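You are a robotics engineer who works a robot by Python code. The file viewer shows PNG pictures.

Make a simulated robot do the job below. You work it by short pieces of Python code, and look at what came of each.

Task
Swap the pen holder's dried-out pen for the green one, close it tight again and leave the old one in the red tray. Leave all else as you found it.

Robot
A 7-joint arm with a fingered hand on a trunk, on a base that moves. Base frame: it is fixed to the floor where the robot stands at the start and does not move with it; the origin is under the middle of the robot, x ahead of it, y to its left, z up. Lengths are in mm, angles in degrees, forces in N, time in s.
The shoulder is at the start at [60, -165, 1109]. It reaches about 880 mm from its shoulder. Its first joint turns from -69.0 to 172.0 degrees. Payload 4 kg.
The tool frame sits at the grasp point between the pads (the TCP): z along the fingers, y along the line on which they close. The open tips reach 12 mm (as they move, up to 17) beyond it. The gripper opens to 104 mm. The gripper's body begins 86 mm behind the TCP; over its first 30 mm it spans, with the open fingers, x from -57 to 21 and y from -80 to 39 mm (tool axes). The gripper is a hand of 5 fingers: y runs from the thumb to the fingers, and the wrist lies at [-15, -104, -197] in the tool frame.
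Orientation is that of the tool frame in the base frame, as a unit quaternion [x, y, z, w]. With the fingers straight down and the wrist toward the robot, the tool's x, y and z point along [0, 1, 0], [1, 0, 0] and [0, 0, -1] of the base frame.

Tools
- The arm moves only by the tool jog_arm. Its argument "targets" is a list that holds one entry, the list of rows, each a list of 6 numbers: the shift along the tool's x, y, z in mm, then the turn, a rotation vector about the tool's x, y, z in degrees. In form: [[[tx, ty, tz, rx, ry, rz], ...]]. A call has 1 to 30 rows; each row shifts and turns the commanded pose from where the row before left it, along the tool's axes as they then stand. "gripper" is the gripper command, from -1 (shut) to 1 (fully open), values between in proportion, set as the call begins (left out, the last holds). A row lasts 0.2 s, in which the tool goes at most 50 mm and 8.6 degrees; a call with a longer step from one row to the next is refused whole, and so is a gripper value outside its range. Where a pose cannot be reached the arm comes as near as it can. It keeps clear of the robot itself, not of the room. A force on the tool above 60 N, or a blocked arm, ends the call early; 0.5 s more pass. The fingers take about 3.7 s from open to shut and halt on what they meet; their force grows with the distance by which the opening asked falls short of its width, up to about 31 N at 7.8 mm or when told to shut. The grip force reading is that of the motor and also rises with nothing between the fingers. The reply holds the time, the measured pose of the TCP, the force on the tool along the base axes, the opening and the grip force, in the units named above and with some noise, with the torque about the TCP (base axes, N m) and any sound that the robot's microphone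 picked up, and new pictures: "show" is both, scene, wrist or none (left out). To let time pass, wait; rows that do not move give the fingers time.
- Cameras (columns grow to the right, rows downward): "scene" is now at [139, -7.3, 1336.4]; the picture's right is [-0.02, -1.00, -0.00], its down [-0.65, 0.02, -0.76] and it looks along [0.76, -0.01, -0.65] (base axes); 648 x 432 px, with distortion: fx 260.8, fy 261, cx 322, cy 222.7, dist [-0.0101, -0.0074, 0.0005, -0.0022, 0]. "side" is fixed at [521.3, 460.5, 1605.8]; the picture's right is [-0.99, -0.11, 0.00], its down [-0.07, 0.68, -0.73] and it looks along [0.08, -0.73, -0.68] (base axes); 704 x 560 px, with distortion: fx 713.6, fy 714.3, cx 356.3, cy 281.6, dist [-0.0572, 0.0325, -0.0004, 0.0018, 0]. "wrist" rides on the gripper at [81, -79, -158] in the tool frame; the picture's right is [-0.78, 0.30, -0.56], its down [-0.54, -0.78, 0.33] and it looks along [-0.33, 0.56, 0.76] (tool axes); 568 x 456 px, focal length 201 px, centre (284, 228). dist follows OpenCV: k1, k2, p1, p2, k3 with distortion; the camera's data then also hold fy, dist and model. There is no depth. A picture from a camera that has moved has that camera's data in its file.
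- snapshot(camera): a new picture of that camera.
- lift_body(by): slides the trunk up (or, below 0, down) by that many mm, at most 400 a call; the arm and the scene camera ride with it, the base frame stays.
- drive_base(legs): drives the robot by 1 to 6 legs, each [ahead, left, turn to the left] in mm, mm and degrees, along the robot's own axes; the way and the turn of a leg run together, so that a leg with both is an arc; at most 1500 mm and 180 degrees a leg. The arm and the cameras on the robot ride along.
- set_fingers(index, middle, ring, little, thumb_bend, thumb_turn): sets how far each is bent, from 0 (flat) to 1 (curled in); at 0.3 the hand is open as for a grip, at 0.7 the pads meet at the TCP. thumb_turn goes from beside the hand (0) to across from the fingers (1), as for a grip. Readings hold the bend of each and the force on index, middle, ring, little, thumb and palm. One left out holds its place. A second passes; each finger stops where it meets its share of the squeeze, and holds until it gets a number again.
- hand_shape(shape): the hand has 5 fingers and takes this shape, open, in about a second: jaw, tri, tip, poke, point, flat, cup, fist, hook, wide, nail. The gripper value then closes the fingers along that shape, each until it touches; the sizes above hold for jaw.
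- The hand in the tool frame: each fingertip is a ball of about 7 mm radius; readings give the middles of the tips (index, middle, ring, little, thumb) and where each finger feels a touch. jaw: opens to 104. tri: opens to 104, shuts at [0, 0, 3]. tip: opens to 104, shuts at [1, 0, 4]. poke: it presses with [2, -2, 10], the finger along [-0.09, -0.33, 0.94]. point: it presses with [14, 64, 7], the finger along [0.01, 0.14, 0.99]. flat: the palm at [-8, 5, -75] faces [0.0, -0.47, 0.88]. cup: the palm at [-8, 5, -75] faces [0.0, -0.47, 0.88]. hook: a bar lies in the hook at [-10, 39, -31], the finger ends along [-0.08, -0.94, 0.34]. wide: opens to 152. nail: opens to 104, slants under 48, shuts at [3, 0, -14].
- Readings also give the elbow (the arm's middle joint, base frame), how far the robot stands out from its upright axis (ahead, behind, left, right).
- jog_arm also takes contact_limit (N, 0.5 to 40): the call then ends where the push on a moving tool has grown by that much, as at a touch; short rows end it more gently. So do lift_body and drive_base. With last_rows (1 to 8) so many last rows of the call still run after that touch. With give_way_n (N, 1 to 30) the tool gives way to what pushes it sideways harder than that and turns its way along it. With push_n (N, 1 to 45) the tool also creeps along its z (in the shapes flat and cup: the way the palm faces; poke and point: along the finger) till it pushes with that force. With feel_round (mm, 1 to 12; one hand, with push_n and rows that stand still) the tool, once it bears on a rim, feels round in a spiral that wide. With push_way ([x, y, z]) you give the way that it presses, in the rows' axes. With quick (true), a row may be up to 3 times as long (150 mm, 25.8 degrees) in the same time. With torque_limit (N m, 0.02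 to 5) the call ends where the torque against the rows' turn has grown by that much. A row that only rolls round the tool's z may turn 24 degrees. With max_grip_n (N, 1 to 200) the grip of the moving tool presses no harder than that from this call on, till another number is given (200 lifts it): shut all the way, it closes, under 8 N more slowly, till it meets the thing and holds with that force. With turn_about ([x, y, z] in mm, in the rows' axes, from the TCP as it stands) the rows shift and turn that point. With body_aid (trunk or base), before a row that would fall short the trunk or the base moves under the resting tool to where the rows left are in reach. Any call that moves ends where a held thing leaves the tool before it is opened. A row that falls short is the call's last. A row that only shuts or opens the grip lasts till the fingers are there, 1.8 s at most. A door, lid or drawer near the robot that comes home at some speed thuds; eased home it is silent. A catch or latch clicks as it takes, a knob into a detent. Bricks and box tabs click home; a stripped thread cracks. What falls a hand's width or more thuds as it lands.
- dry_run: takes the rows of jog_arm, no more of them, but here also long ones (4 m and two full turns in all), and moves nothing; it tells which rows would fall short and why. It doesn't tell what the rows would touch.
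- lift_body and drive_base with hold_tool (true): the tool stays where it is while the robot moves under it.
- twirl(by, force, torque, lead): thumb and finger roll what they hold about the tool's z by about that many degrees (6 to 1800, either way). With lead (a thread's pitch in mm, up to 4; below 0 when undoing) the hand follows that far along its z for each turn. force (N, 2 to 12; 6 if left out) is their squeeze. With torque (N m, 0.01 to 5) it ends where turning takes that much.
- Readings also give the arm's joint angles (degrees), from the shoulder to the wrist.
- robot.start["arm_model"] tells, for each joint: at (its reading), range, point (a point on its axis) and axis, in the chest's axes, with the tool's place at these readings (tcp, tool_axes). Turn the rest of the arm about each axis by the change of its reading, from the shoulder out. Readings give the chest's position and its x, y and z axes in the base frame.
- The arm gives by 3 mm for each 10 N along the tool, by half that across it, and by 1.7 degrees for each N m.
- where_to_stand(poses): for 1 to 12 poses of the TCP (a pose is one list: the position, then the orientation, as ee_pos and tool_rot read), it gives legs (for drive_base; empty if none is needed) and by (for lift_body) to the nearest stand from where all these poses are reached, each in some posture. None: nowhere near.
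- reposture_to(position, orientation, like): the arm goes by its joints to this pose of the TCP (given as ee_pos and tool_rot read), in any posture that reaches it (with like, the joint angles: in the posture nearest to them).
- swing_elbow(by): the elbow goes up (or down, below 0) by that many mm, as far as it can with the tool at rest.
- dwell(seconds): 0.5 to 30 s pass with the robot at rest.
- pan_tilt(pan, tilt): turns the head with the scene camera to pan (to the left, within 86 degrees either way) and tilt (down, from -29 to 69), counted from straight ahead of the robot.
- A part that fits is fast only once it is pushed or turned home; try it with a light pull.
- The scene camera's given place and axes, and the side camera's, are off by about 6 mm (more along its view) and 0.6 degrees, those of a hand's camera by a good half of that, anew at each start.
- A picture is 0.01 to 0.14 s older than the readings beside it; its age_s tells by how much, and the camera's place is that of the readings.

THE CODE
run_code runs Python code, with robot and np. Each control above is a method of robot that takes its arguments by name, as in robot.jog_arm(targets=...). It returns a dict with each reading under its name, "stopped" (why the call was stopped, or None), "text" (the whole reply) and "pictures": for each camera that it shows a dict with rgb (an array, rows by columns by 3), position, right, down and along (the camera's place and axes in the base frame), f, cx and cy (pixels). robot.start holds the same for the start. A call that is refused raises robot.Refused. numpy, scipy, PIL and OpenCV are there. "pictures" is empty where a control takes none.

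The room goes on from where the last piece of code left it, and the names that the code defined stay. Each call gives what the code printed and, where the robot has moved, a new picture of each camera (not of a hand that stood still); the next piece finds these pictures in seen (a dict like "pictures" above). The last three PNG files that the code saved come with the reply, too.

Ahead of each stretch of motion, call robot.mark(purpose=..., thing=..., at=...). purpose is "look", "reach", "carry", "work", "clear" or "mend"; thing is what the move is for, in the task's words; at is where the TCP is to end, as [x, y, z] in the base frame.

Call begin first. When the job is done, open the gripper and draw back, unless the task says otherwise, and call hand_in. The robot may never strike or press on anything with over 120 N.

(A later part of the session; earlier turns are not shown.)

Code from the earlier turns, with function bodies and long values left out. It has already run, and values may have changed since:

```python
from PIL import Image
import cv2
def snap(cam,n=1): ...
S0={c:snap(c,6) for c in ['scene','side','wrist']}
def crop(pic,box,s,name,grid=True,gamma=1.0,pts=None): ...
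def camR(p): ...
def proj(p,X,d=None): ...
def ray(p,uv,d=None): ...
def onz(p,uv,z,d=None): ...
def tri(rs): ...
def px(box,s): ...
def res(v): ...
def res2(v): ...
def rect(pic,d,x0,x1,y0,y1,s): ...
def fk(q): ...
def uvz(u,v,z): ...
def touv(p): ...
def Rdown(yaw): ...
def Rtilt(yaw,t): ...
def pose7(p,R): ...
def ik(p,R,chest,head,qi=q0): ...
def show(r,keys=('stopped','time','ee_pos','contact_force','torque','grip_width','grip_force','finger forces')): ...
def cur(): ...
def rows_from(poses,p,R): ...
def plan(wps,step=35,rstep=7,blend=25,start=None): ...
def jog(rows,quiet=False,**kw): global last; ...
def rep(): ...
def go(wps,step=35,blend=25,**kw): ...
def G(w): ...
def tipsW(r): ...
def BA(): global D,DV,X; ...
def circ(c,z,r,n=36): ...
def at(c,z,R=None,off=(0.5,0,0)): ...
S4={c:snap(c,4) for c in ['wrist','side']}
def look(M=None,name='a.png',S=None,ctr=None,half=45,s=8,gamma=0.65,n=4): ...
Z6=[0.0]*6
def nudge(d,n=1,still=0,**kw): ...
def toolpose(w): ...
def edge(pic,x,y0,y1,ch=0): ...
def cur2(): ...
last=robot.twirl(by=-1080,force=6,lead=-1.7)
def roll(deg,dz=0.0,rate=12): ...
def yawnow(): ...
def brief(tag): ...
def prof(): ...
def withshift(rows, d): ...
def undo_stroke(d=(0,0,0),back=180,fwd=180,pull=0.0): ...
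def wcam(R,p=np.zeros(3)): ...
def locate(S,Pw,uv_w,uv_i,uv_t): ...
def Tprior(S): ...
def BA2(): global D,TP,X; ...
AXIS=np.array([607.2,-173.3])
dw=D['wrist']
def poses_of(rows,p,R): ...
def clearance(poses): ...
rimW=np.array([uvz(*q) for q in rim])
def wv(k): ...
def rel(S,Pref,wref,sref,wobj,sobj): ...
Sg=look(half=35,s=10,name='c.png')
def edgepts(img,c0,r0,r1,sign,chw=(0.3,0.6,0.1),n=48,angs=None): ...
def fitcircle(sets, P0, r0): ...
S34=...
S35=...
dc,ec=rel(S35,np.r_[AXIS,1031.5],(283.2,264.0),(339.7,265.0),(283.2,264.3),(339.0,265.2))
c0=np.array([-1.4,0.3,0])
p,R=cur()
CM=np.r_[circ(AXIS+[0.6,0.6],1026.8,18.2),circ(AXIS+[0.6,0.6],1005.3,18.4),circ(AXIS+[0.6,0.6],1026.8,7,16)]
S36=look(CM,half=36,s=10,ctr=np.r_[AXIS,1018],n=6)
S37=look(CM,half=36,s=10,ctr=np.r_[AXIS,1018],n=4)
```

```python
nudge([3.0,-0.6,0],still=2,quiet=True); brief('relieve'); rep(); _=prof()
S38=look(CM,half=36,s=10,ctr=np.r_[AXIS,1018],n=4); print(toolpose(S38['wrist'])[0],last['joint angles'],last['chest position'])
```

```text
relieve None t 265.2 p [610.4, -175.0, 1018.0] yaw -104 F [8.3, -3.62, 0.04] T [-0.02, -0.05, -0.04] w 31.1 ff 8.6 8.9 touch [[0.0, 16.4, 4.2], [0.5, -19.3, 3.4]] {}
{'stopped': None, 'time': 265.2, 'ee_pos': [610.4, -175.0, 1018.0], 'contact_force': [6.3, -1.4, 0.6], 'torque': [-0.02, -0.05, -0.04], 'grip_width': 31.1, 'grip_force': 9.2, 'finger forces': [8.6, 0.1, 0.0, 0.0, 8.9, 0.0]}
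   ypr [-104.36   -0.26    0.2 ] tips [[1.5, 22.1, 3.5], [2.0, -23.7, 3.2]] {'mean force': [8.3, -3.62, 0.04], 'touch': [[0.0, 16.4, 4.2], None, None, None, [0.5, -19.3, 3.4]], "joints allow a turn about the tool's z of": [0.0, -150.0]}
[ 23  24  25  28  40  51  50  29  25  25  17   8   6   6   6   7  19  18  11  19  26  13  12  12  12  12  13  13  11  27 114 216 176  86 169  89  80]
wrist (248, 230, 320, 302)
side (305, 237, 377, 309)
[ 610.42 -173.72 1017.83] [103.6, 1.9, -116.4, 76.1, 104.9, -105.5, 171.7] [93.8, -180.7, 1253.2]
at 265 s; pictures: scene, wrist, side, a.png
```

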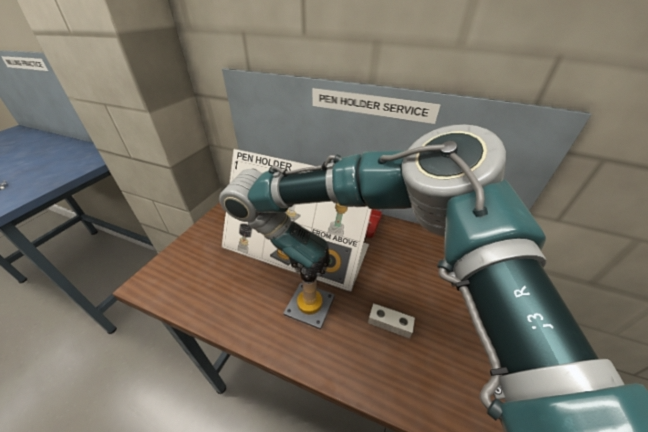

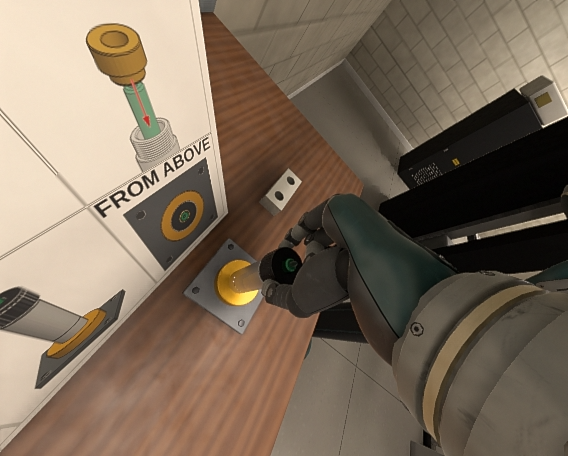

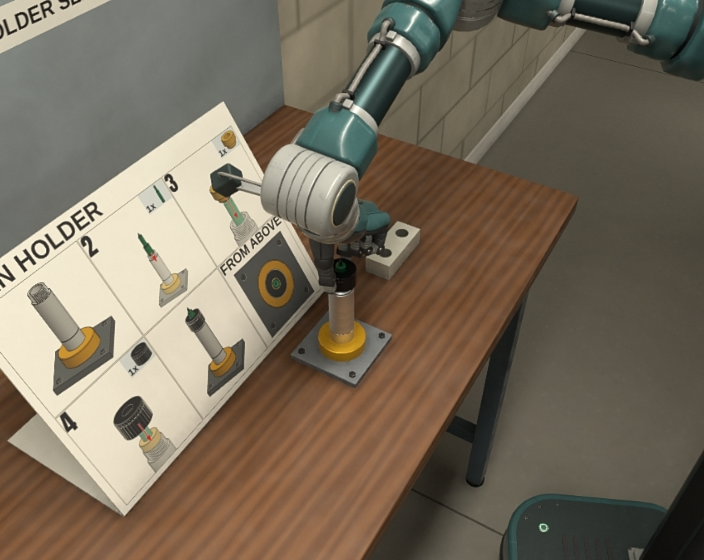

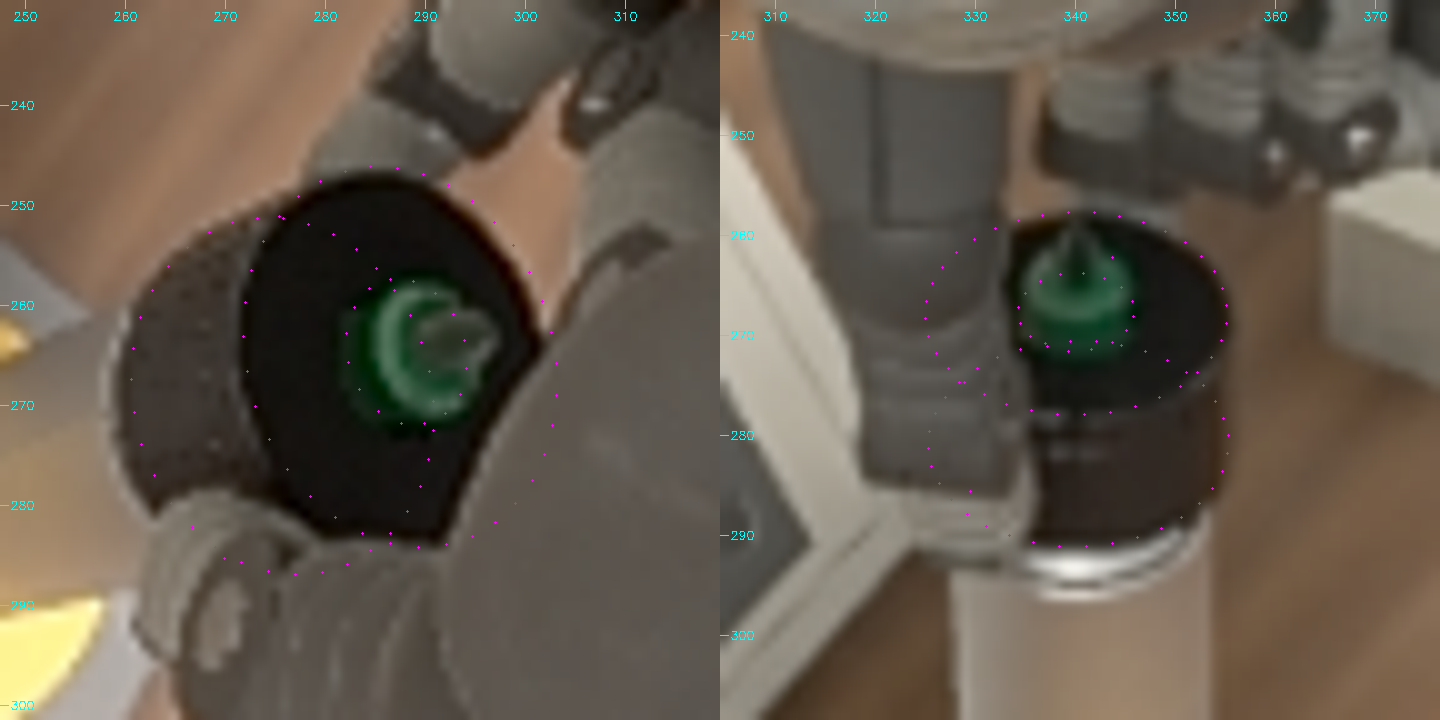

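```python
jog([Z6],gripper=G(52),quiet=True); brief('open')
p,R=cur2(); print(p)
d=np.r_[607.2,-173.2,1018.3]-p
jog(withshift(roll(-239,rate=18),d)+[Z6],quiet=True); brief('back'); rep()
S39=look(CM,half=36,s=10,ctr=np.r_[AXIS,1018],n=4); print(toolpose(S39['wrist'])[0],last['joint angles']); _=prof()
```

```text
open None t 267.3 p [610.0, -174.5, 1018.0] yaw -104 F [1.47, -0.35, -0.07] T [0.01, 0.02, 0.01] w 51.2 ff 0.0 0.1 touch [] {}
[ 610.36 -173.8  1017.6 ]
back None t 271.0 p [604.7, -172.0, 1018.2] yaw 135 F [0.0, 0.5, -0.8] T [-0.01, -0.02, 0.01] w 50.9 ff 0.0 0.1 touch [] {}
{'stopped': None, 'time': 271.0, 'ee_pos': [604.7, -172.0, 1018.2], 'contact_force': [0.0, 0.5, -0.8], 'torque': [-0.01, -0.02, 0.01], 'grip_width': 50.9, 'grip_force': 0.0, 'finger forces': [0.0, 0.0, 0.0, 0.0, 0.1, 0.0]}
   ypr [135.18   0.24   0.27] tips [[-0.9, 33.5, 3.8], [0.2, -33.9, 2.8]] {"joints allow a turn about the tool's z of": [70.0, -100.0]}
wrist (243, 230, 315, 302)
side (305, 237, 377, 309)
[ 606.21 -170.33 1017.71] [89.1, 23.9, -95.1, 74.0, 128.1, -82.7, -89.6]
[ 52  50  49  56  58  53  51  48  50  55  55  50  49  45  39  34  28  20  11  13  18  15  14  14  15  15  16  16  13  31 123 231 186  94 180  95  86]
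at 271 s; pictures: scene, wrist, side, a.png
```

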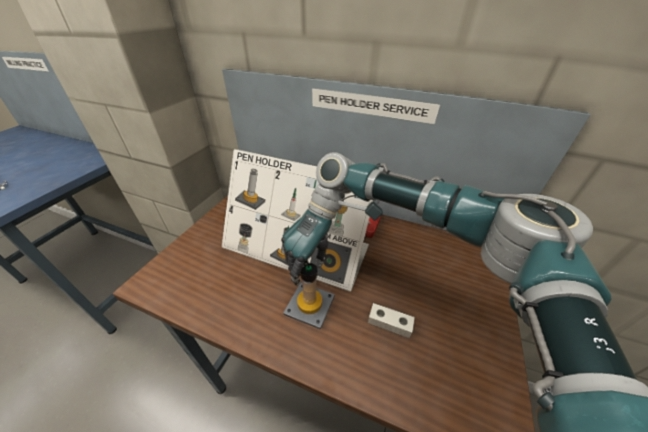

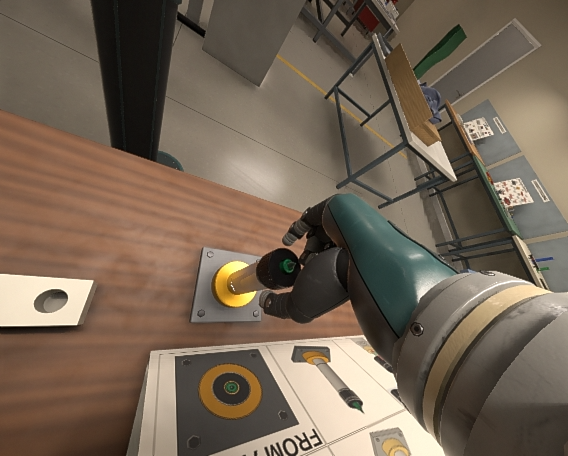

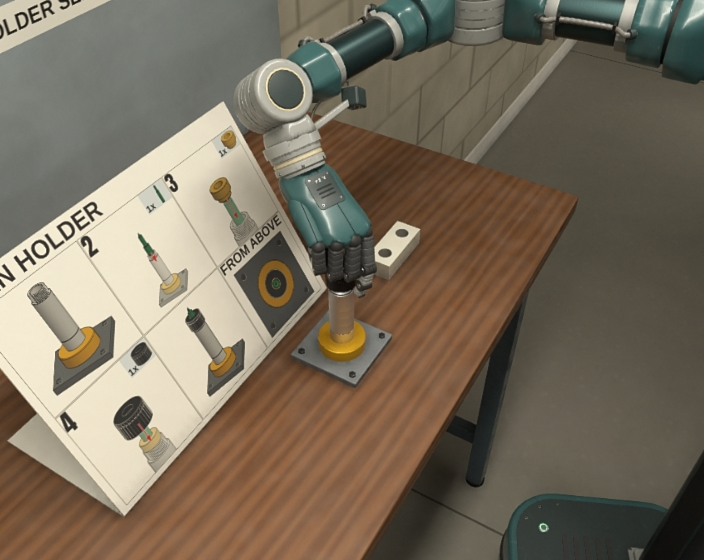

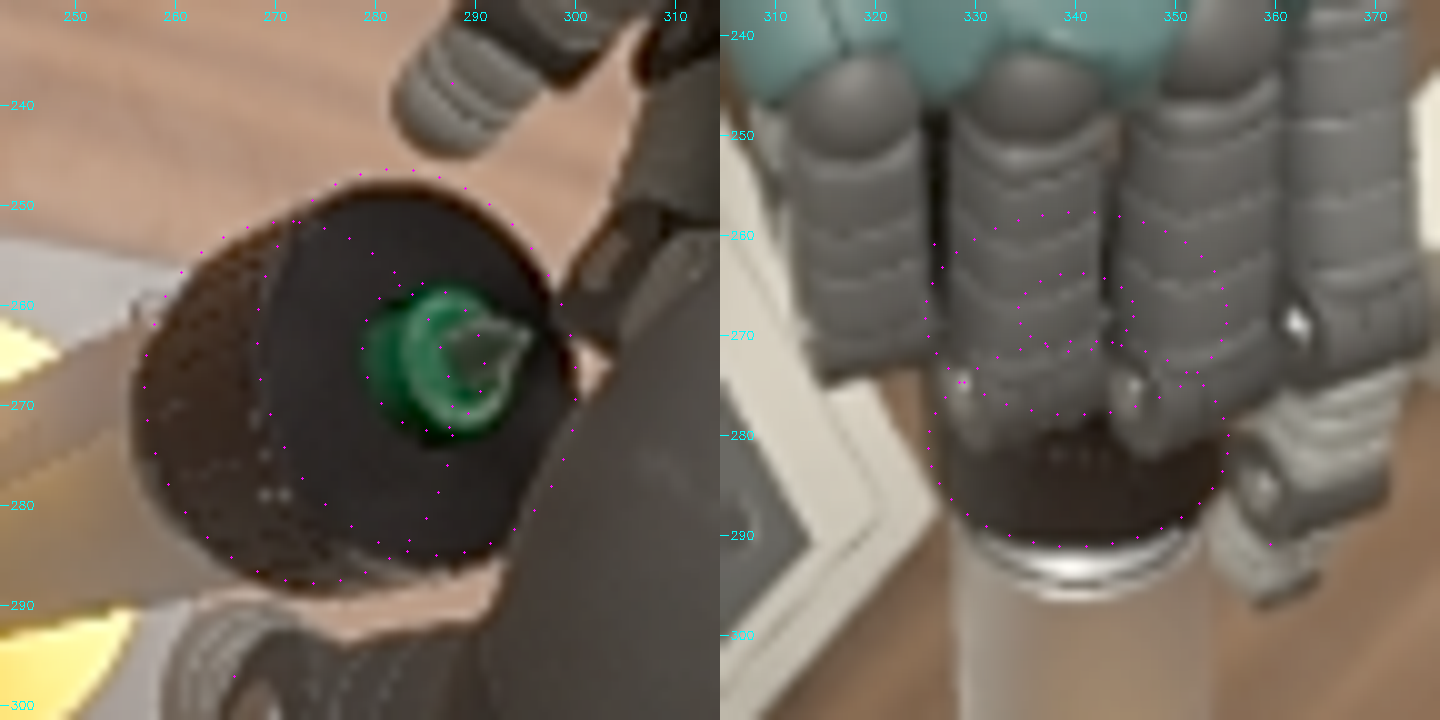

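```python
from scipy import ndimage as ndi
def neck_px(w):
    bx=(272,250,306,280); a_=cv2.resize(np.asarray(w['rgb'],np.float32)[bx[1]:bx[3],bx[0]:bx[2]],None,fx=8,fy=8,interpolation=cv2.INTER_CUBIC)
    g=a_[...,1]-a_[...,0]; m=g>0.35*np.percentile(g,98)
    l,n=ndi.label(m); i=1+np.argmax(ndi.sum(m,l,range(1,n+1))); pts=np.argwhere(l==i)[:,::-1].astype(np.float32)
    pts=(pts+0.5)/8-0.5+bx[:2]
    ax=np.array([0.93,-0.37]); pe=np.array([0.37,0.93]); s=pts@ax; t=pts@pe
    return (s.max()-4.6)*ax+(t.max()+t.min())/2*pe,(t.max()-t.min())
def axis_in_tool(w,ztcp):
    uv,wd=neck_px(w); q=onz(wcam(np.eye(3)),uv,ztcp-1031.3,dw); return q,uv,wd
for S in (Sg,S36,S37,S38,S39):
    pp,RR=Tprior(S); print(axis_in_tool(S['wrist'],pp[2]),RR.T@(np.r_[AXIS,1031.3]-pp))
def centre_err(ztarget):
    w=snap('wrist',2); p,R=toolpose(w); p=(p+cur()[0])/2
    q,uv,wd=axis_in_tool(w,p[2]); e=R.T@(np.r_[AXIS,ztarget]-p)
    print('   readings',e,'picture',q[:2],round(float(wd),1))
    if 12<wd<17.5 and np.linalg.norm(q[:2]-e[:2])<2.5: e[:2]=(e[:2]+q[:2])/2
    return e
def do_stroke(zt,deg=175,grip=9,lim=0.3,rate=11):
    e=centre_err(zt)
    jog([[float(e[0]),float(e[1]+0.4),float(e[2]),0,0,0]],gripper=G(44),quiet=True)
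    jog([Z6],gripper=-1,max_grip_n=grip,quiet=True); brief('grip')
    jog(roll(deg,deg/240+0.3,rate=rate),torque_limit=lim,quiet=True); brief('turn'); return prof()
_=do_stroke(1018.3)
S40=look(CM,half=36,s=10,ctr=np.r_[AXIS,1018],n=4)
```

```text
(array([ 0.32, -1.33, -5.52]), array([283.42, 264.62]), np.float64(13.433749999999975)) [-0.27 -0.18 -5.52]
(array([  1.27,  -2.55, -11.45]), array([285.78, 264.06]), np.float64(14.40625)) [ -0.41  -1.99 -11.44]
(array([ -2.48,  -2.05, -12.72]), array([289.79, 265.22]), np.float64(14.46875)) [ -1.79   0.31 -12.73]
(array([ -2.54,  -2.08, -13.38]), array([290.24, 265.14]), np.float64(14.706250000000011)) [ -3.32  -0.28 -13.4 ]
(array([ -0.93,  -3.56, -13.34]), array([288.45, 265.73]), np.float64(15.12624999999997)) [  0.27  -2.66 -13.36]
   readings [ 0.29 -2.74 -0.36] picture [-0.88 -3.59] 15.1
grip None t 272.9 p [607.1, -174.5, 1019.4] yaw 135 F [-0.18, 0.45, 0.06] T [0.03, 0.03, -0.02] w 31.3 ff 8.7 7.5 touch [[1.2, 18.6, 3.5], [0.2, -17.6, 3.5]] {}
turn None t 276.9 p [606.8, -173.4, 1017.5] yaw -40 F [1.5, 2.2, 3.0] T [0.01, 0.0, -0.01] w 30.4 ff 8.5 9.0 touch [[1.1, 17.8, 3.9], [0.1, -18.3, 2.8]] {}
[ 45  45  46  47  58  97 111  60  47  46  40  25  19  18  18  16  24  70  24  21  38  29  18  18  18  18  18  19  18  17  74 189 177  92 172  90  80]
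wrist (246, 229, 318, 301)
side (305, 237, 377, 309)
at 277 s; pictures: scene, wrist, side, a.png
```

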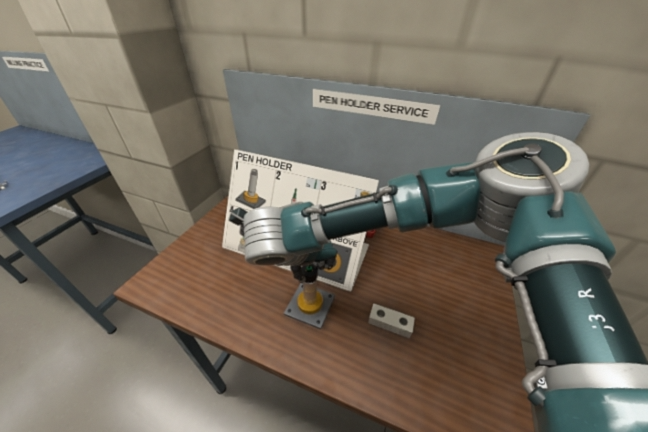

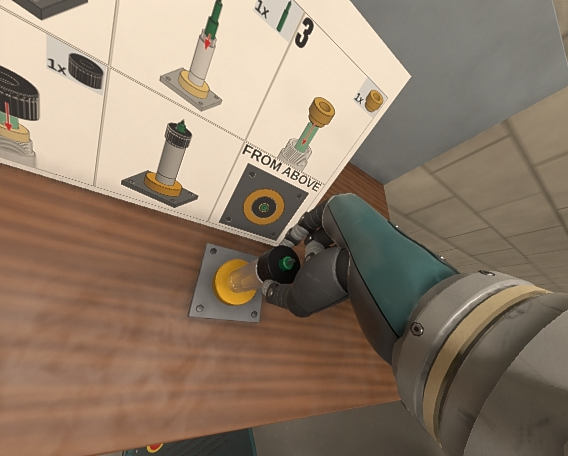

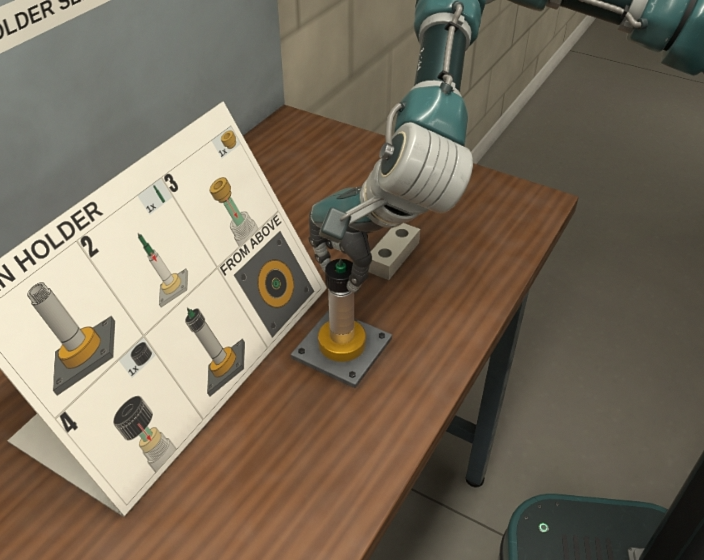

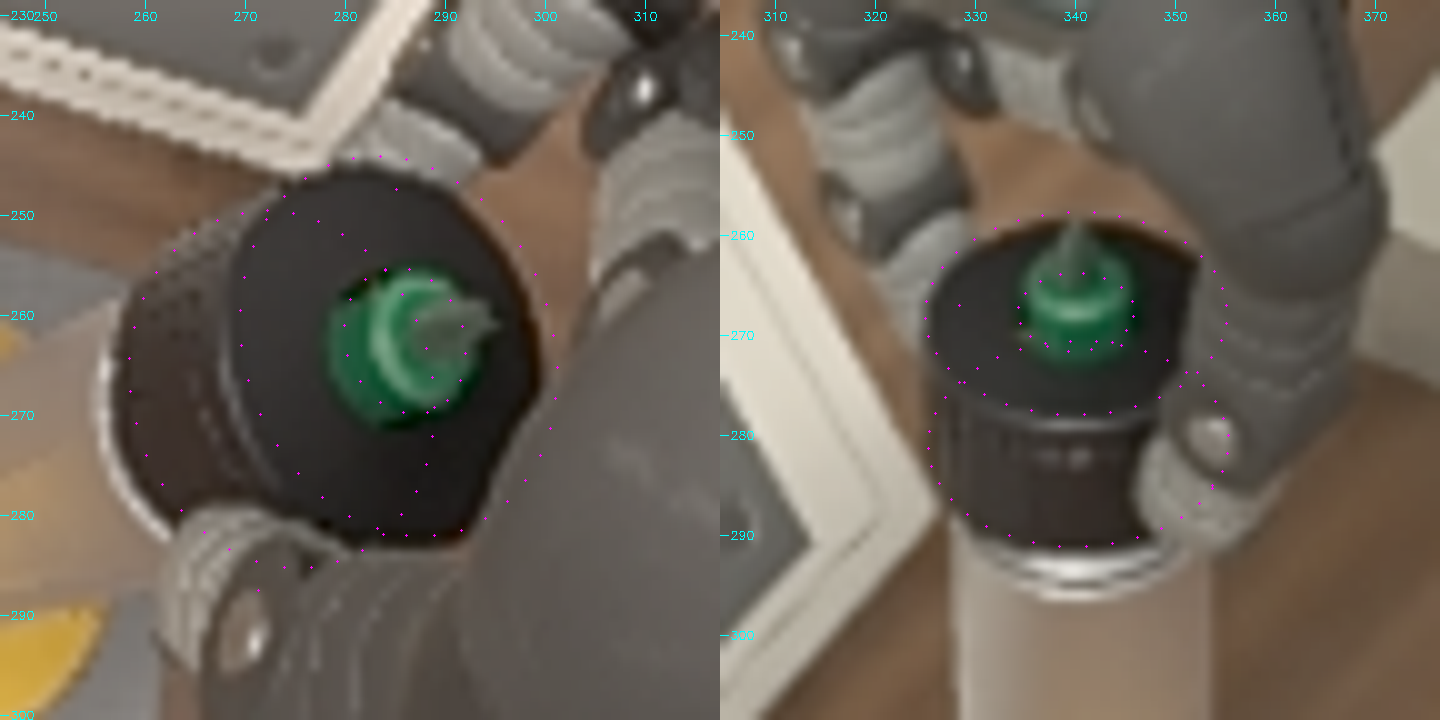

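```python
def back_stroke(to=135):
    jog([Z6],gripper=G(50),quiet=True)
    jog(roll(-(to-yawnow()),rate=18),quiet=True)
zt_=1018.3
for i in range(5):
    zt_-=0.75
    back_stroke(); _=do_stroke(zt_)
    if last['stopped'] or np.linalg.norm(last['contact_force'])>9 or abs(last['torque'][2])>0.1: break
CT=np.r_[circ(AXIS+[0.6,0.6],1020.3,18.2),circ(AXIS+[0.6,0.6],998.8,18.4)]
S41=look(CT,half=36,s=10,ctr=np.r_[AXIS,1018],n=4)
print(S4['side']['rgb'][262:299,338:343,1].mean(1).round().astype(int))
```

```text
readings [-0.55  0.85 -0.58] picture [-1.04  0.57] 14.4
grip None t 284.2 p [607.4, -173.8, 1016.5] yaw 135 F [0.17, 0.21, 0.1] T [0.0, -0.01, 0.03] w 32.2 ff 7.9 8.1 touch [[1.1, 18.2, 3.5], [0.1, -18.8, 2.7]] {}
turn None t 288.3 p [606.7, -173.3, 1015.9] yaw -40 F [1.2, 0.4, 2.5] T [-0.03, -0.02, 0.02] w 31.6 ff 9.2 8.3 touch [[0.6, 18.2, 4.2], [1.4, -18.0, 3.4]] {}
[ 45  44  45  46  56  96 111  64  49  50  47  31  20  18  18  18  18  34  42  21  35  37  19  17  17  17  17  18  17  14  41 141 163  86 162  89  81]
   readings [ 1.15 -2.1  -1.61] picture [ 1.59 -3.58] 14.1
grip None t 295.0 p [606.8, -174.5, 1016.6] yaw 135 F [-0.3, 0.48, -0.1] T [-0.05, 0.01, 0.06] w 31.5 ff 8.9 7.2 touch [[-0.1, 19.6, 3.9], [1.2, -16.7, 2.5]] {}
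turn None t 299.1 p [609.2, -172.4, 1016.1] yaw -40 F [2.3, 4.3, 0.5] T [0.06, 0.01, 0.02] w 31.5 ff 7.8 9.0 touch [[0.0, 17.4, 3.2], [0.0, -19.6, 2.8]] {}
[ 45  43  44  46  55  95 111  64  50  49  47  39  23  18  18  18  17  22  57  22  21  35  24  17  18  18  18  18  18  15  23  93 178  93 180  90  79]
   readings [ 0.15  1.65 -0.69] picture [-0.33  0.51] 14.3
grip None t 306.0 p [607.2, -174.7, 1015.5] yaw 135 F [-0.07, 0.08, 0.0] T [0.0, 0.03, 0.07] w 33.7 ff 7.8 8.1 touch [[-1.3, 19.0, 4.1], [0.3, -17.8, 2.9]] {}
turn None t 310.0 p [608.0, -172.5, 1015.4] yaw -40 F [3.2, 5.4, 0.3] T [0.05, -0.01, 0.04] w 33.7 ff 8.1 8.4 touch [[-1.3, 18.6, 4.3], [1.0, -17.5, 3.1]] {}
[ 47  46  47  48  58  96 112  69  57  54  53  50  31  21  19  19  19  19  35  39  20  32  27  19  19  19  19  20  20  19  16  36 116  85 184  90  79]
   readings [ 0.4  -0.27 -1.12] picture [-0.86 -1.23] 13.6
grip None t 317.1 p [607.3, -174.7, 1015.7] yaw 135 F [0.53, -0.77, 0.04] T [-0.01, 0.03, 0.05] w 35.8 ff 6.4 8.0 touch [[-1.0, 20.5, 2.8], [-0.5, -18.1, 2.6]] {}
turn None t 321.1 p [606.8, -173.3, 1013.7] yaw -40 F [0.3, 2.7, 0.4] T [-0.02, 0.0, 0.04] w 34.2 ff 6.8 8.4 touch [[0.0, 17.9, 4.1], [2.4, -19.0, 3.7]] {}
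[ 45  45  45  46  56  97 113  70  58  57  54  53  43  23  19  18  18  17  23  48  21  23  49  21  18  19  20  19  21  19  19  17  18  82 191  91  78]
   readings [ 1.01  0.93 -0.68] picture [-0.09 -0.52] 14.5
grip None t 327.2 p [605.8, -175.3, 1013.4] yaw 135 F [-0.36, -0.17, 0.28] T [0.01, 0.01, 0.0] w 34.1 ff 5.0 4.8 touch [[-1.4, 19.2, 4.2], [-1.1, -18.8, 3.1]] {}
turn None t 331.3 p [608.6, -174.0, 1014.5] yaw -40 F [2.5, 3.8, -0.6] T [0.04, 0.0, 0.03] w 28.7 ff 9.6 8.7 touch [[0.0, 18.8, 4.5], [-0.2, -19.4, 4.1]] {}
[ 43  44  44  46  55  93 109  70  60  58  55  54  50  28  19  18  18  18  19  34  33  20  25  22  18  18  18  18  18  18  19  17  18  83 188  90  78]
wrist (248, 228, 320, 300)
side (305, 237, 377, 309)
[102 107 107 102 105 140 155 105  92  92  86  85  84  74  31  27  29  29  30  37  48  28  22  50  22  19  20  19  20  20  20  19  13  56 166  93  85]
at 331 s; pictures: scene, wrist, side, a.png
```

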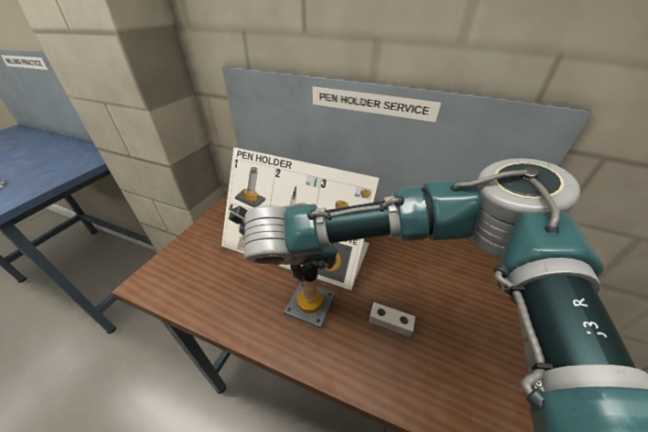

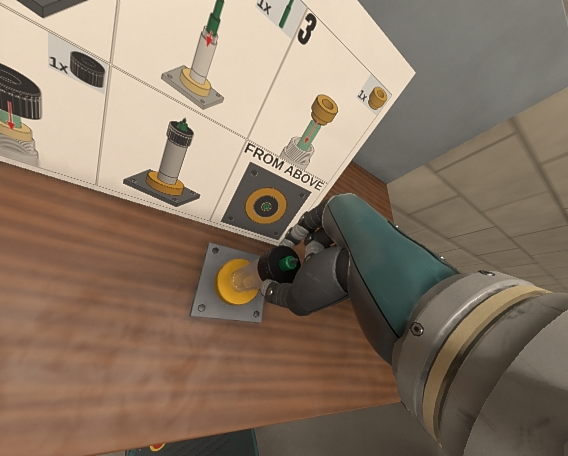

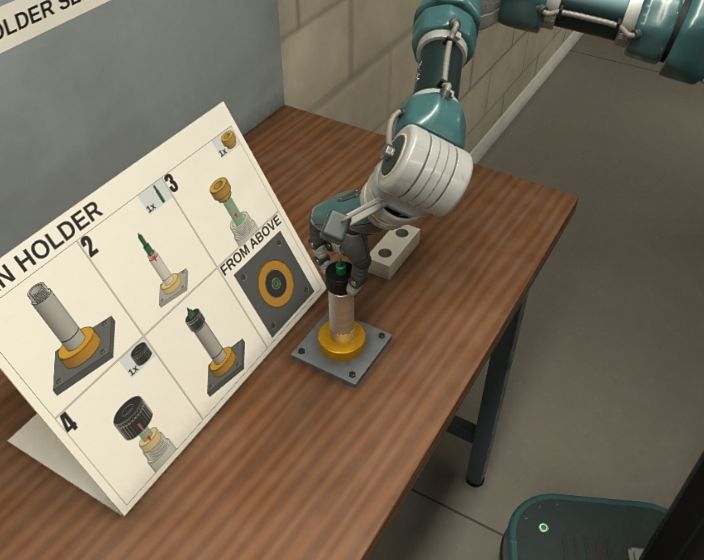

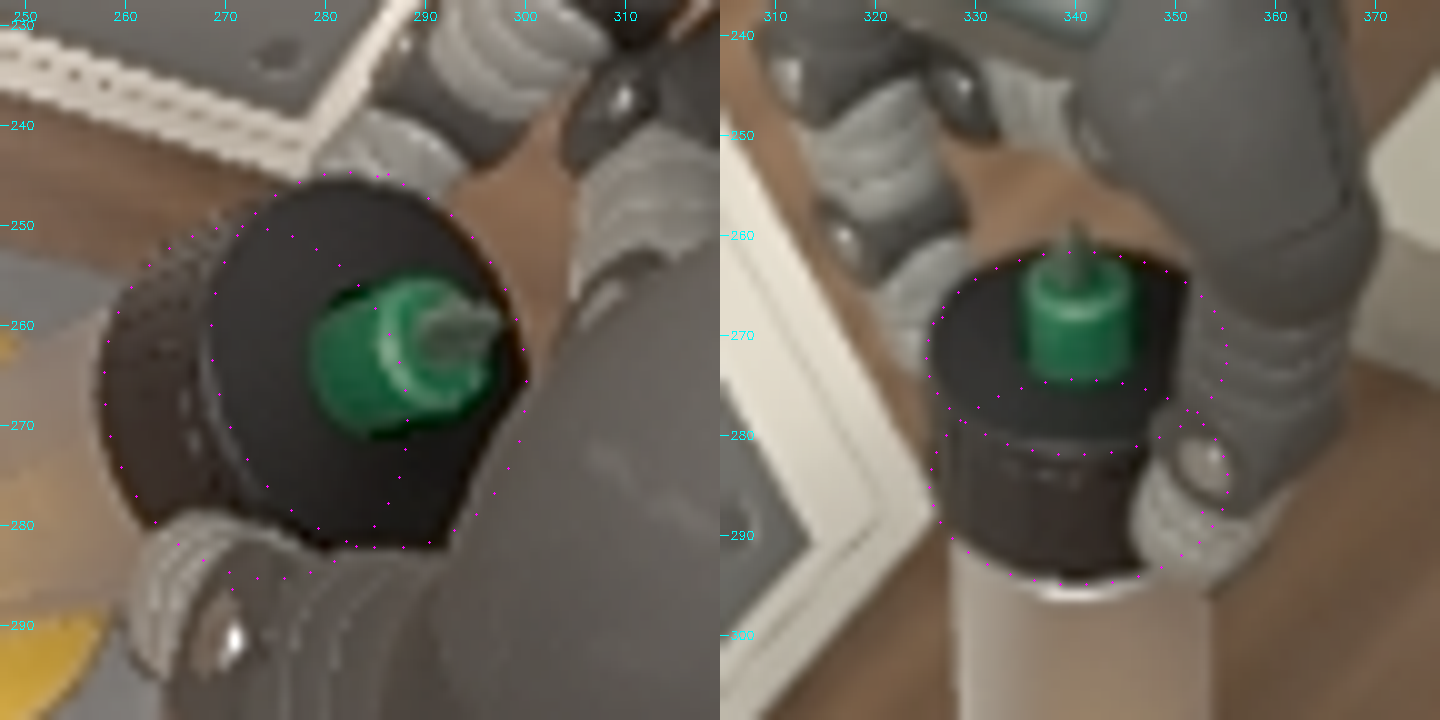

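```python
back_stroke()
e=centre_err(1013.6)
jog([[float(e[0]),float(e[1]+0.6),float(e[2]),0,0,0]],gripper=G(44),quiet=True)
jog([Z6]*2,gripper=-1,max_grip_n=18,quiet=True); brief('grip')
jog(roll(175,0.8,rate=7),torque_limit=0.3,quiet=True); brief('turn'); rep(); _=prof()
S42=look(CT,half=36,s=10,ctr=np.r_[AXIS,1018],n=4)
```

```text
readings [-0.76 -1.32 -0.4 ] picture [-2.09 -1.26] 14.5
grip None t 339.3 p [607.9, -172.3, 1013.8] yaw 135 F [0.24, 0.16, -0.04] T [0.03, 0.02, 0.01] w 31.9 ff 16.7 16.8 touch [[1.9, 18.6, 4.1], [-0.8, -18.4, 2.9]] {}
turn None t 345.0 p [607.1, -173.2, 1011.9] yaw -40 F [-1.7, -0.6, -0.1] T [-0.03, -0.04, 0.01] w 30.3 ff 16.8 17.1 touch [[2.0, 17.8, 3.9], [-0.6, -19.5, 2.8]] {}
{'stopped': None, 'time': 345.0, 'ee_pos': [607.1, -173.2, 1011.9], 'contact_force': [-1.7, -0.6, -0.1], 'torque': [-0.03, -0.04, 0.01], 'grip_width': 30.3, 'grip_force': 18.1, 'finger forces': [16.8, 0.0, 0.1, 0.0, 17.1, 0.1]}
   ypr [-39.58  -0.26   0.25] tips [[1.2, 22.2, 4.6], [-0.3, -22.8, 3.1]] {'touch': [[2.0, 17.8, 3.9], None, None, None, [-0.6, -19.5, 2.8]], "joints allow a turn about the tool's z of": [60.0, -270.0]}
[ 44  46  46  47  59  98 110  72  63  62  58  56  51  41  23  20  19  19  19  31  45  21  19  46  19  18  18  18  19  18  18  16  17  75 172  88  78]
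wrist (248, 229, 320, 301)
side (305, 237, 377, 309)
at 345 s; pictures: scene, wrist, side, a.png
```

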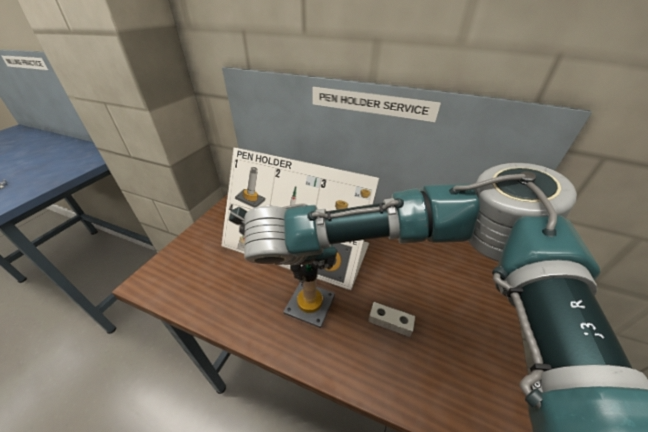

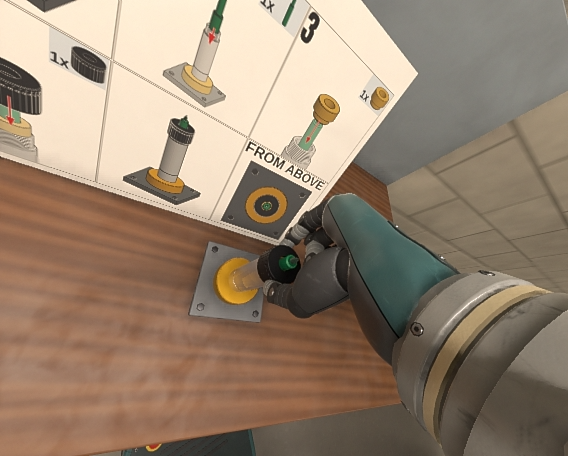

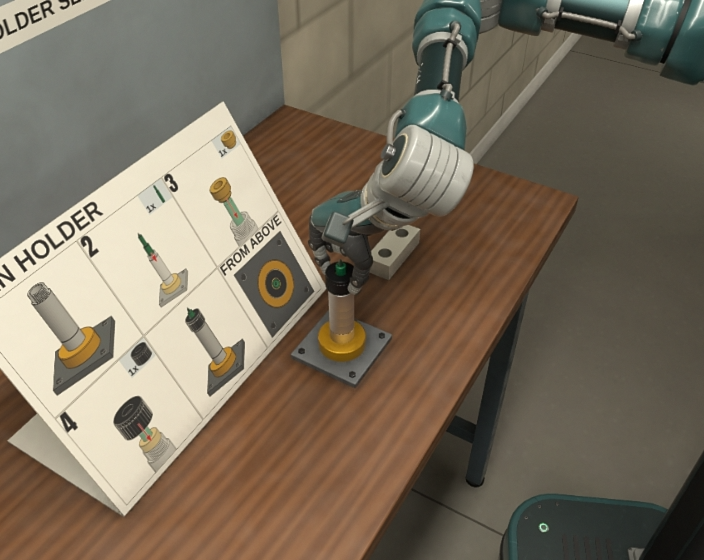

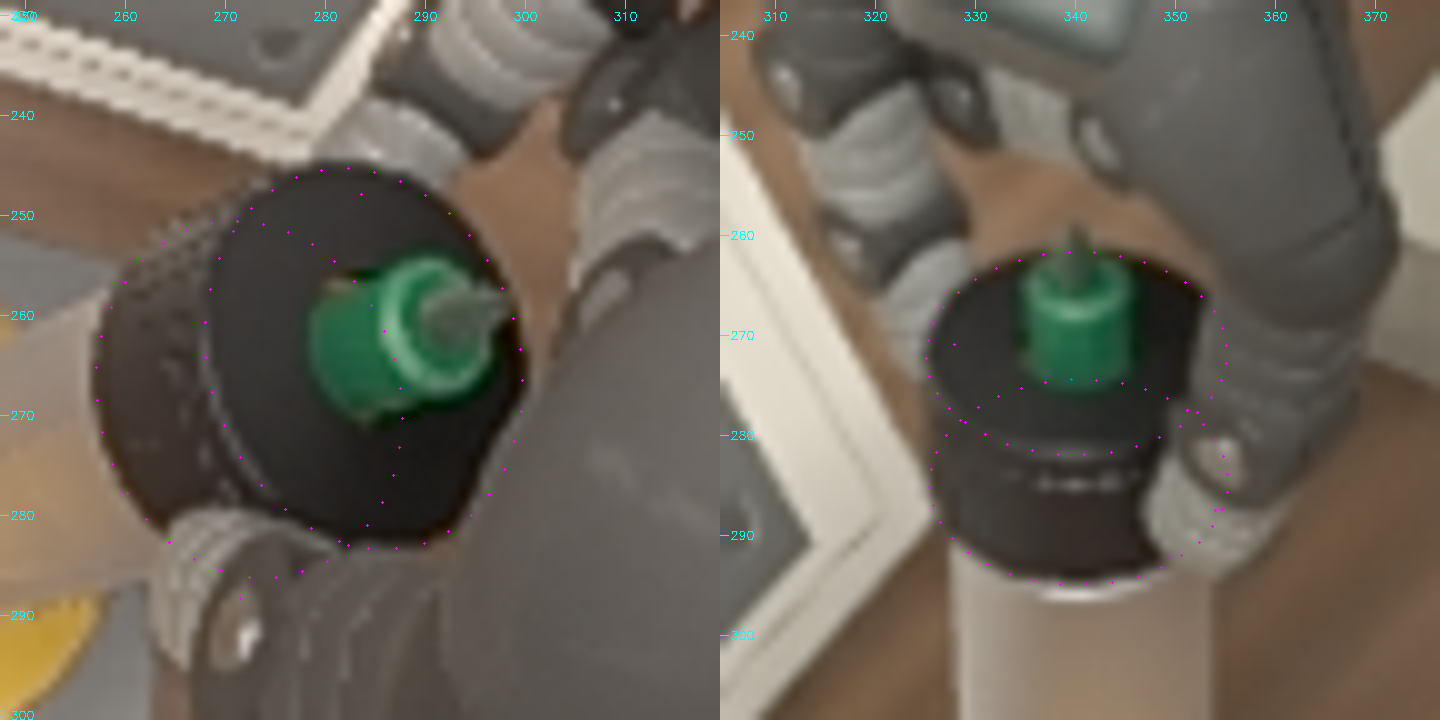

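```python
back_stroke()
e=centre_err(1013.2)
jog([[float(e[0]),float(e[1]+0.6),float(e[2]),0,0,0]],gripper=G(44),quiet=True)
jog([Z6]*2,gripper=-1,max_grip_n=20,quiet=True); brief('grip')
jog(roll(160,0.5,rate=6),torque_limit=0.3,quiet=True); brief('turn'); rep(); _=prof()
S43=look(CT,half=36,s=10,ctr=np.r_[AXIS,1018],n=4)
```

```text
readings [-0.12  0.09  1.18] picture [ 0.61 -1.14] 14.7
grip None t 351.6 p [605.2, -174.4, 1013.8] yaw 135 F [-0.32, 0.17, -0.17] T [0.03, 0.03, 0.03] w 30.0 ff 18.5 18.0 touch [[0.1, 18.7, 3.8], [-0.1, -16.9, 3.5]] {}
turn stopped in row 22: the torque grew by the amount asked; the commanded pose is now the measured one t 357.3 p [606.9, -170.7, 1011.5] yaw 15 F [-0.2, 1.7, 0.8] T [0.03, 0.01, 0.28] w 28.9 ff 19.9 19.4 touch [[-0.6, 18.5, 4.3], [-2.1, -17.9, 3.1]] {'stopped in row 22': 'the torque grew by the amount asked; the commanded pose is now the measured one'}
{'stopped': 'stopped in row 22: the torque grew by the amount asked; the commanded pose is now the measured one', 'time': 357.3, 'ee_pos': [606.9, -170.7, 1011.5], 'contact_force': [-0.2, 1.7, 0.8], 'torque': [0.03, 0.01, 0.28], 'grip_width': 28.9, 'grip_force': 19.7, 'finger forces': [19.9, 0.0, 0.0, 0.0, 19.4, 0.1]}
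   ypr [14.86  0.1   0.8 ] tips [[0.8, 21.6, 3.8], [-2.0, -21.7, 3.0]] {'touch': [[-0.6, 18.5, 4.3], None, None, None, [-2.1, -17.9, 3.1]], "joints allow a turn about the tool's z of": [110.0, -220.0], 'stopped in row 22': 'the torque grew by the amount asked; the commanded pose is now the measured one'}
[ 44  47  48  54  72 106 117  84  75  74  70  68  65  57  35  28  27  27  27  33  49  31  25  54  25  20  21  22  22  21  21  20  15  54 160  92  84]
wrist (249, 229, 321, 301)
side (305, 237, 377, 309)
at 357 s; pictures: scene, wrist, side, a.png
```

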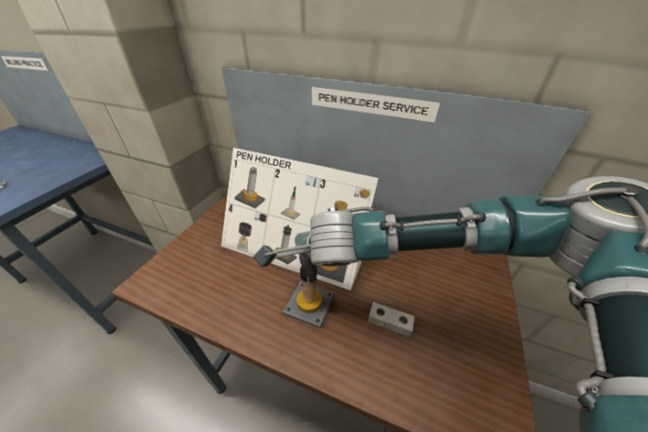

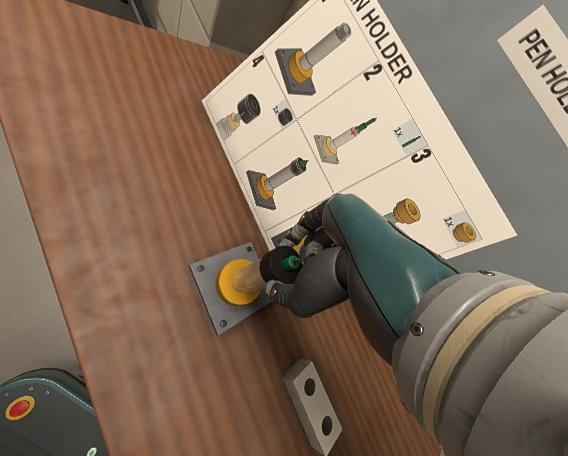

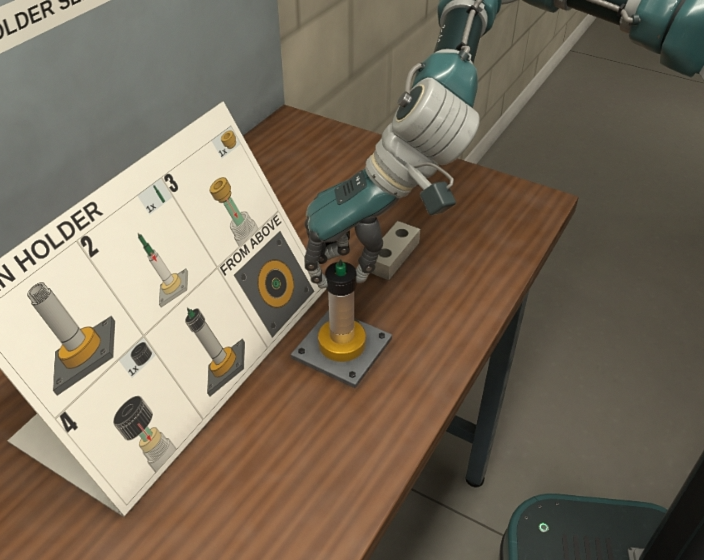

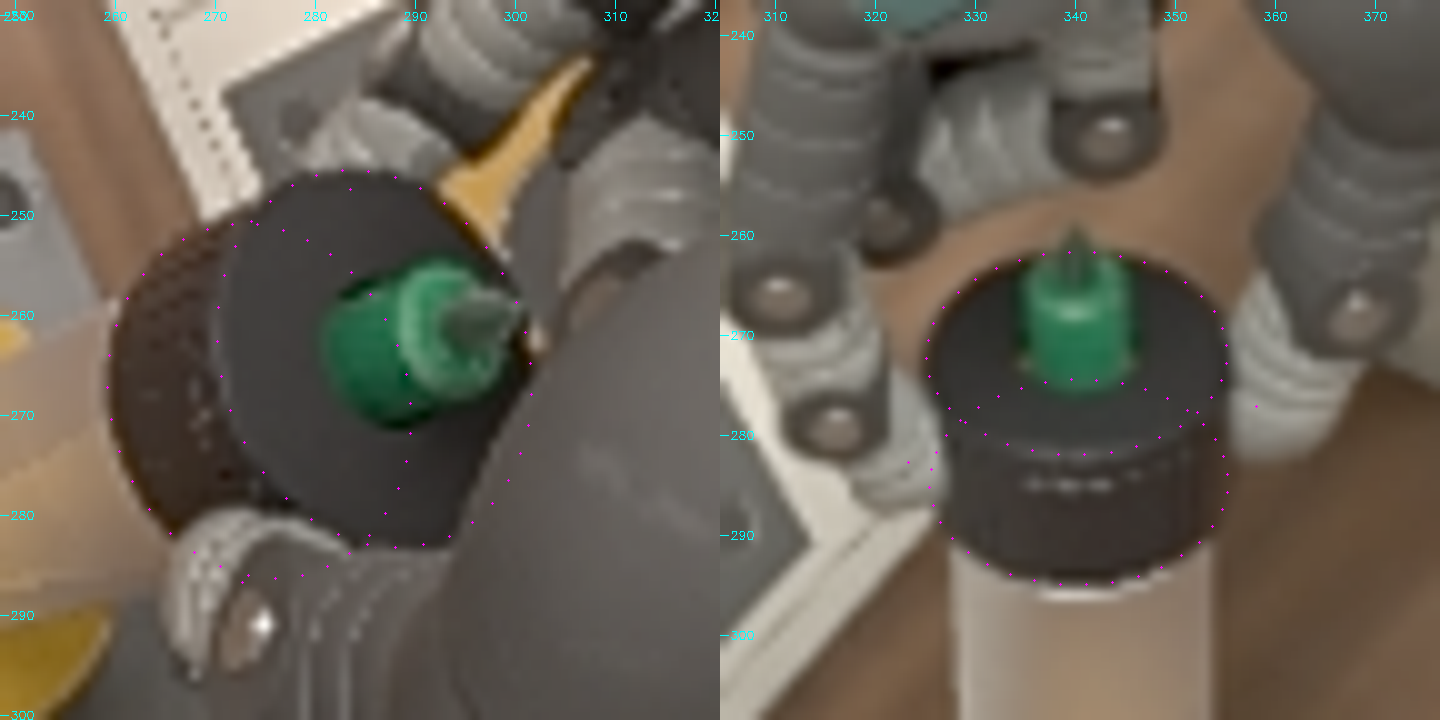

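```python
jog([[0,0,0,0,0,1.2]]*6+[Z6]*2,torque_limit=0.13,quiet=True); brief('snug'); rep(); _=prof()
```

```text
snug stopped in row 6: the torque grew by the amount asked; the commanded pose is now the measured one t 359.6 p [607.2, -170.9, 1011.5] yaw 9 F [0.3, -0.9, 0.5] T [-0.01, -0.01, 0.44] w 28.9 ff 19.3 19.7 touch [[0.8, 18.2, 4.5], [-0.8, -18.6, 2.6]] {'stopped in row 6': 'the torque grew by the amount asked; the commanded pose is now the measured one'}
{'stopped': 'stopped in row 6: the torque grew by the amount asked; the commanded pose is now the measured one', 'time': 359.6, 'ee_pos': [607.2, -170.9, 1011.5], 'contact_force': [0.3, -0.9, 0.5], 'torque': [-0.01, -0.01, 0.44], 'grip_width': 28.9, 'grip_force': 19.7, 'finger forces': [19.3, 0.0, 0.0, 0.0, 19.7, 0.1]}
   ypr [9.33 0.04 0.48] tips [[0.8, 21.6, 3.8], [-1.1, -21.5, 2.9]] {'touch': [[0.8, 18.2, 4.5], None, None, None, [-0.8, -18.6, 2.6]], "joints allow a turn about the tool's z of": [110.0, -220.0], 'stopped in row 6': 'the torque grew by the amount asked; the commanded pose is now the measured one'}
[ 44  47  48  54  73 106 116  84  75  73  69  67  64  56  35  28  27  27  28  32  46  30  25  53  27  20  21  21  21  21  21  20  15  53 160  91  84]
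at 360 s; pictures: scene, wrist, side
```

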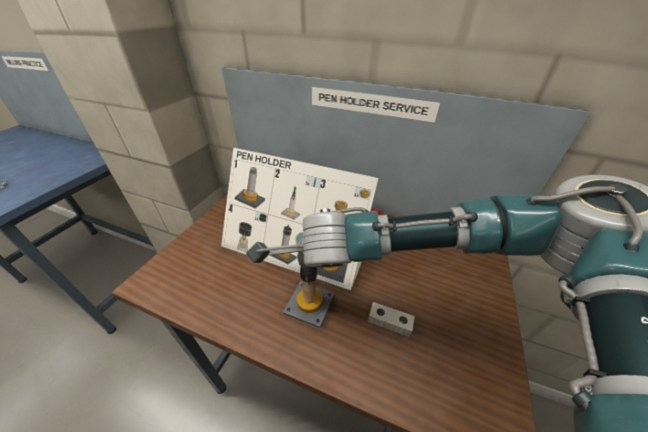

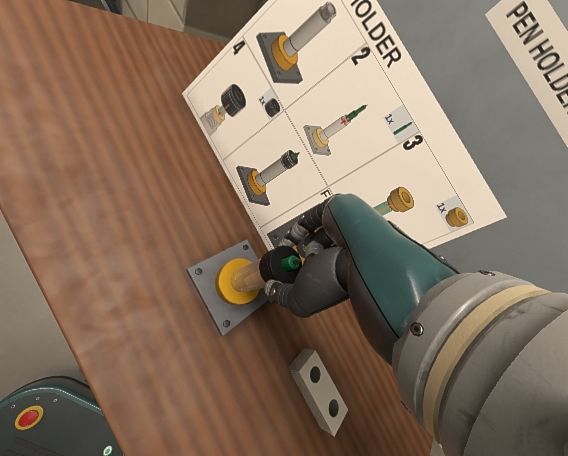

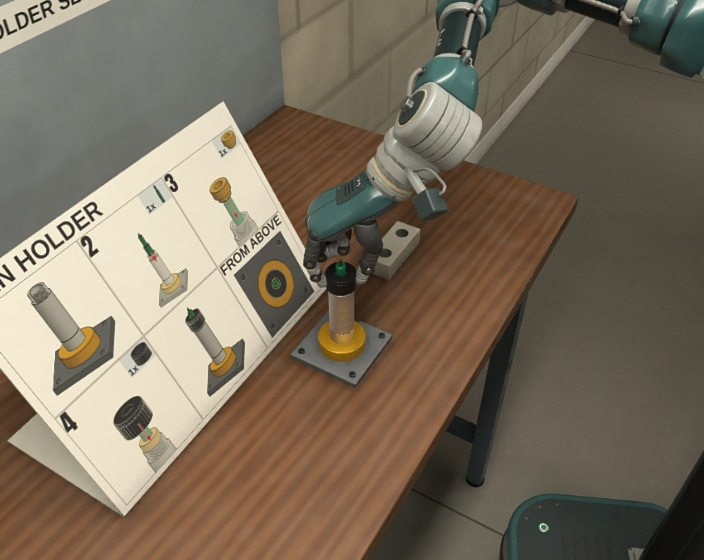

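```python
END=np.array([430,-590,1170.])
robot.mark(purpose='clear',thing="pen holder",at=END.tolist())
jog([Z6],gripper=G(50),quiet=True); brief('open')
assert last['grip_width']>44
p,R=cur2()
rows=plan([(np.r_[p[:2],1100],R),(np.array([560,-270,1140.]),Rdown(6)),(END,Rdown(0))],step=38,blend=25,start=(p,R))
print(robot.dry_run(targets=[rows])['text'][:100])
jog(rows,gripper=1); 
SE={c_:snap(c_,5) for c_ in ['wrist','side','scene']}
u=proj(SE['wrist'],uvz(984,80,895),dw)[0].astype(int)
crop(SE['wrist'],(int(u[0])-50,int(u[1])-45,int(u[0])+50,int(u[1])+45),9,'a.png',gamma=0.6,pts=proj(SE['wrist'],rimW[::3],dw))
Image.fromarray(np.hstack([crop(S['side'],(280,190,430,395),5,None,gamma=0.8) for S in (S0,SE)])).save('b.png')
```

```text
open None t 361.1 p [607.1, -170.5, 1011.1] yaw 9 F [0.0, -0.42, 0.31] T [0.02, 0.01, 0.03] w 50.8 ff 0.0 0.1 touch [] {}
every row is in reach
fingertips at the last pose, as now bent (base frame): [[462.0, -590.0, 1166.0
{'stopped': None, 'time': 365.1, 'ee_pos': [431.2, -588.6, 1169.2], 'contact_force': [-0.5, 0.1, 0.5], 'torque': [-0.01, 0.01, 0.01], 'grip_width': 95.0, 'grip_force': 0.1, 'finger forces': [0.1, 0.0, 0.0, 0.0, 0.1, 0.0]}
   ypr [0.16 0.   0.16] tips [[-0.4, 54.1, 3.1], [0.1, -59.0, 2.2]] {"joints allow a turn about the tool's z of": [60.0, -110.0]}
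at 372 s; pictures: scene, wrist, side, a.png, b.png
```

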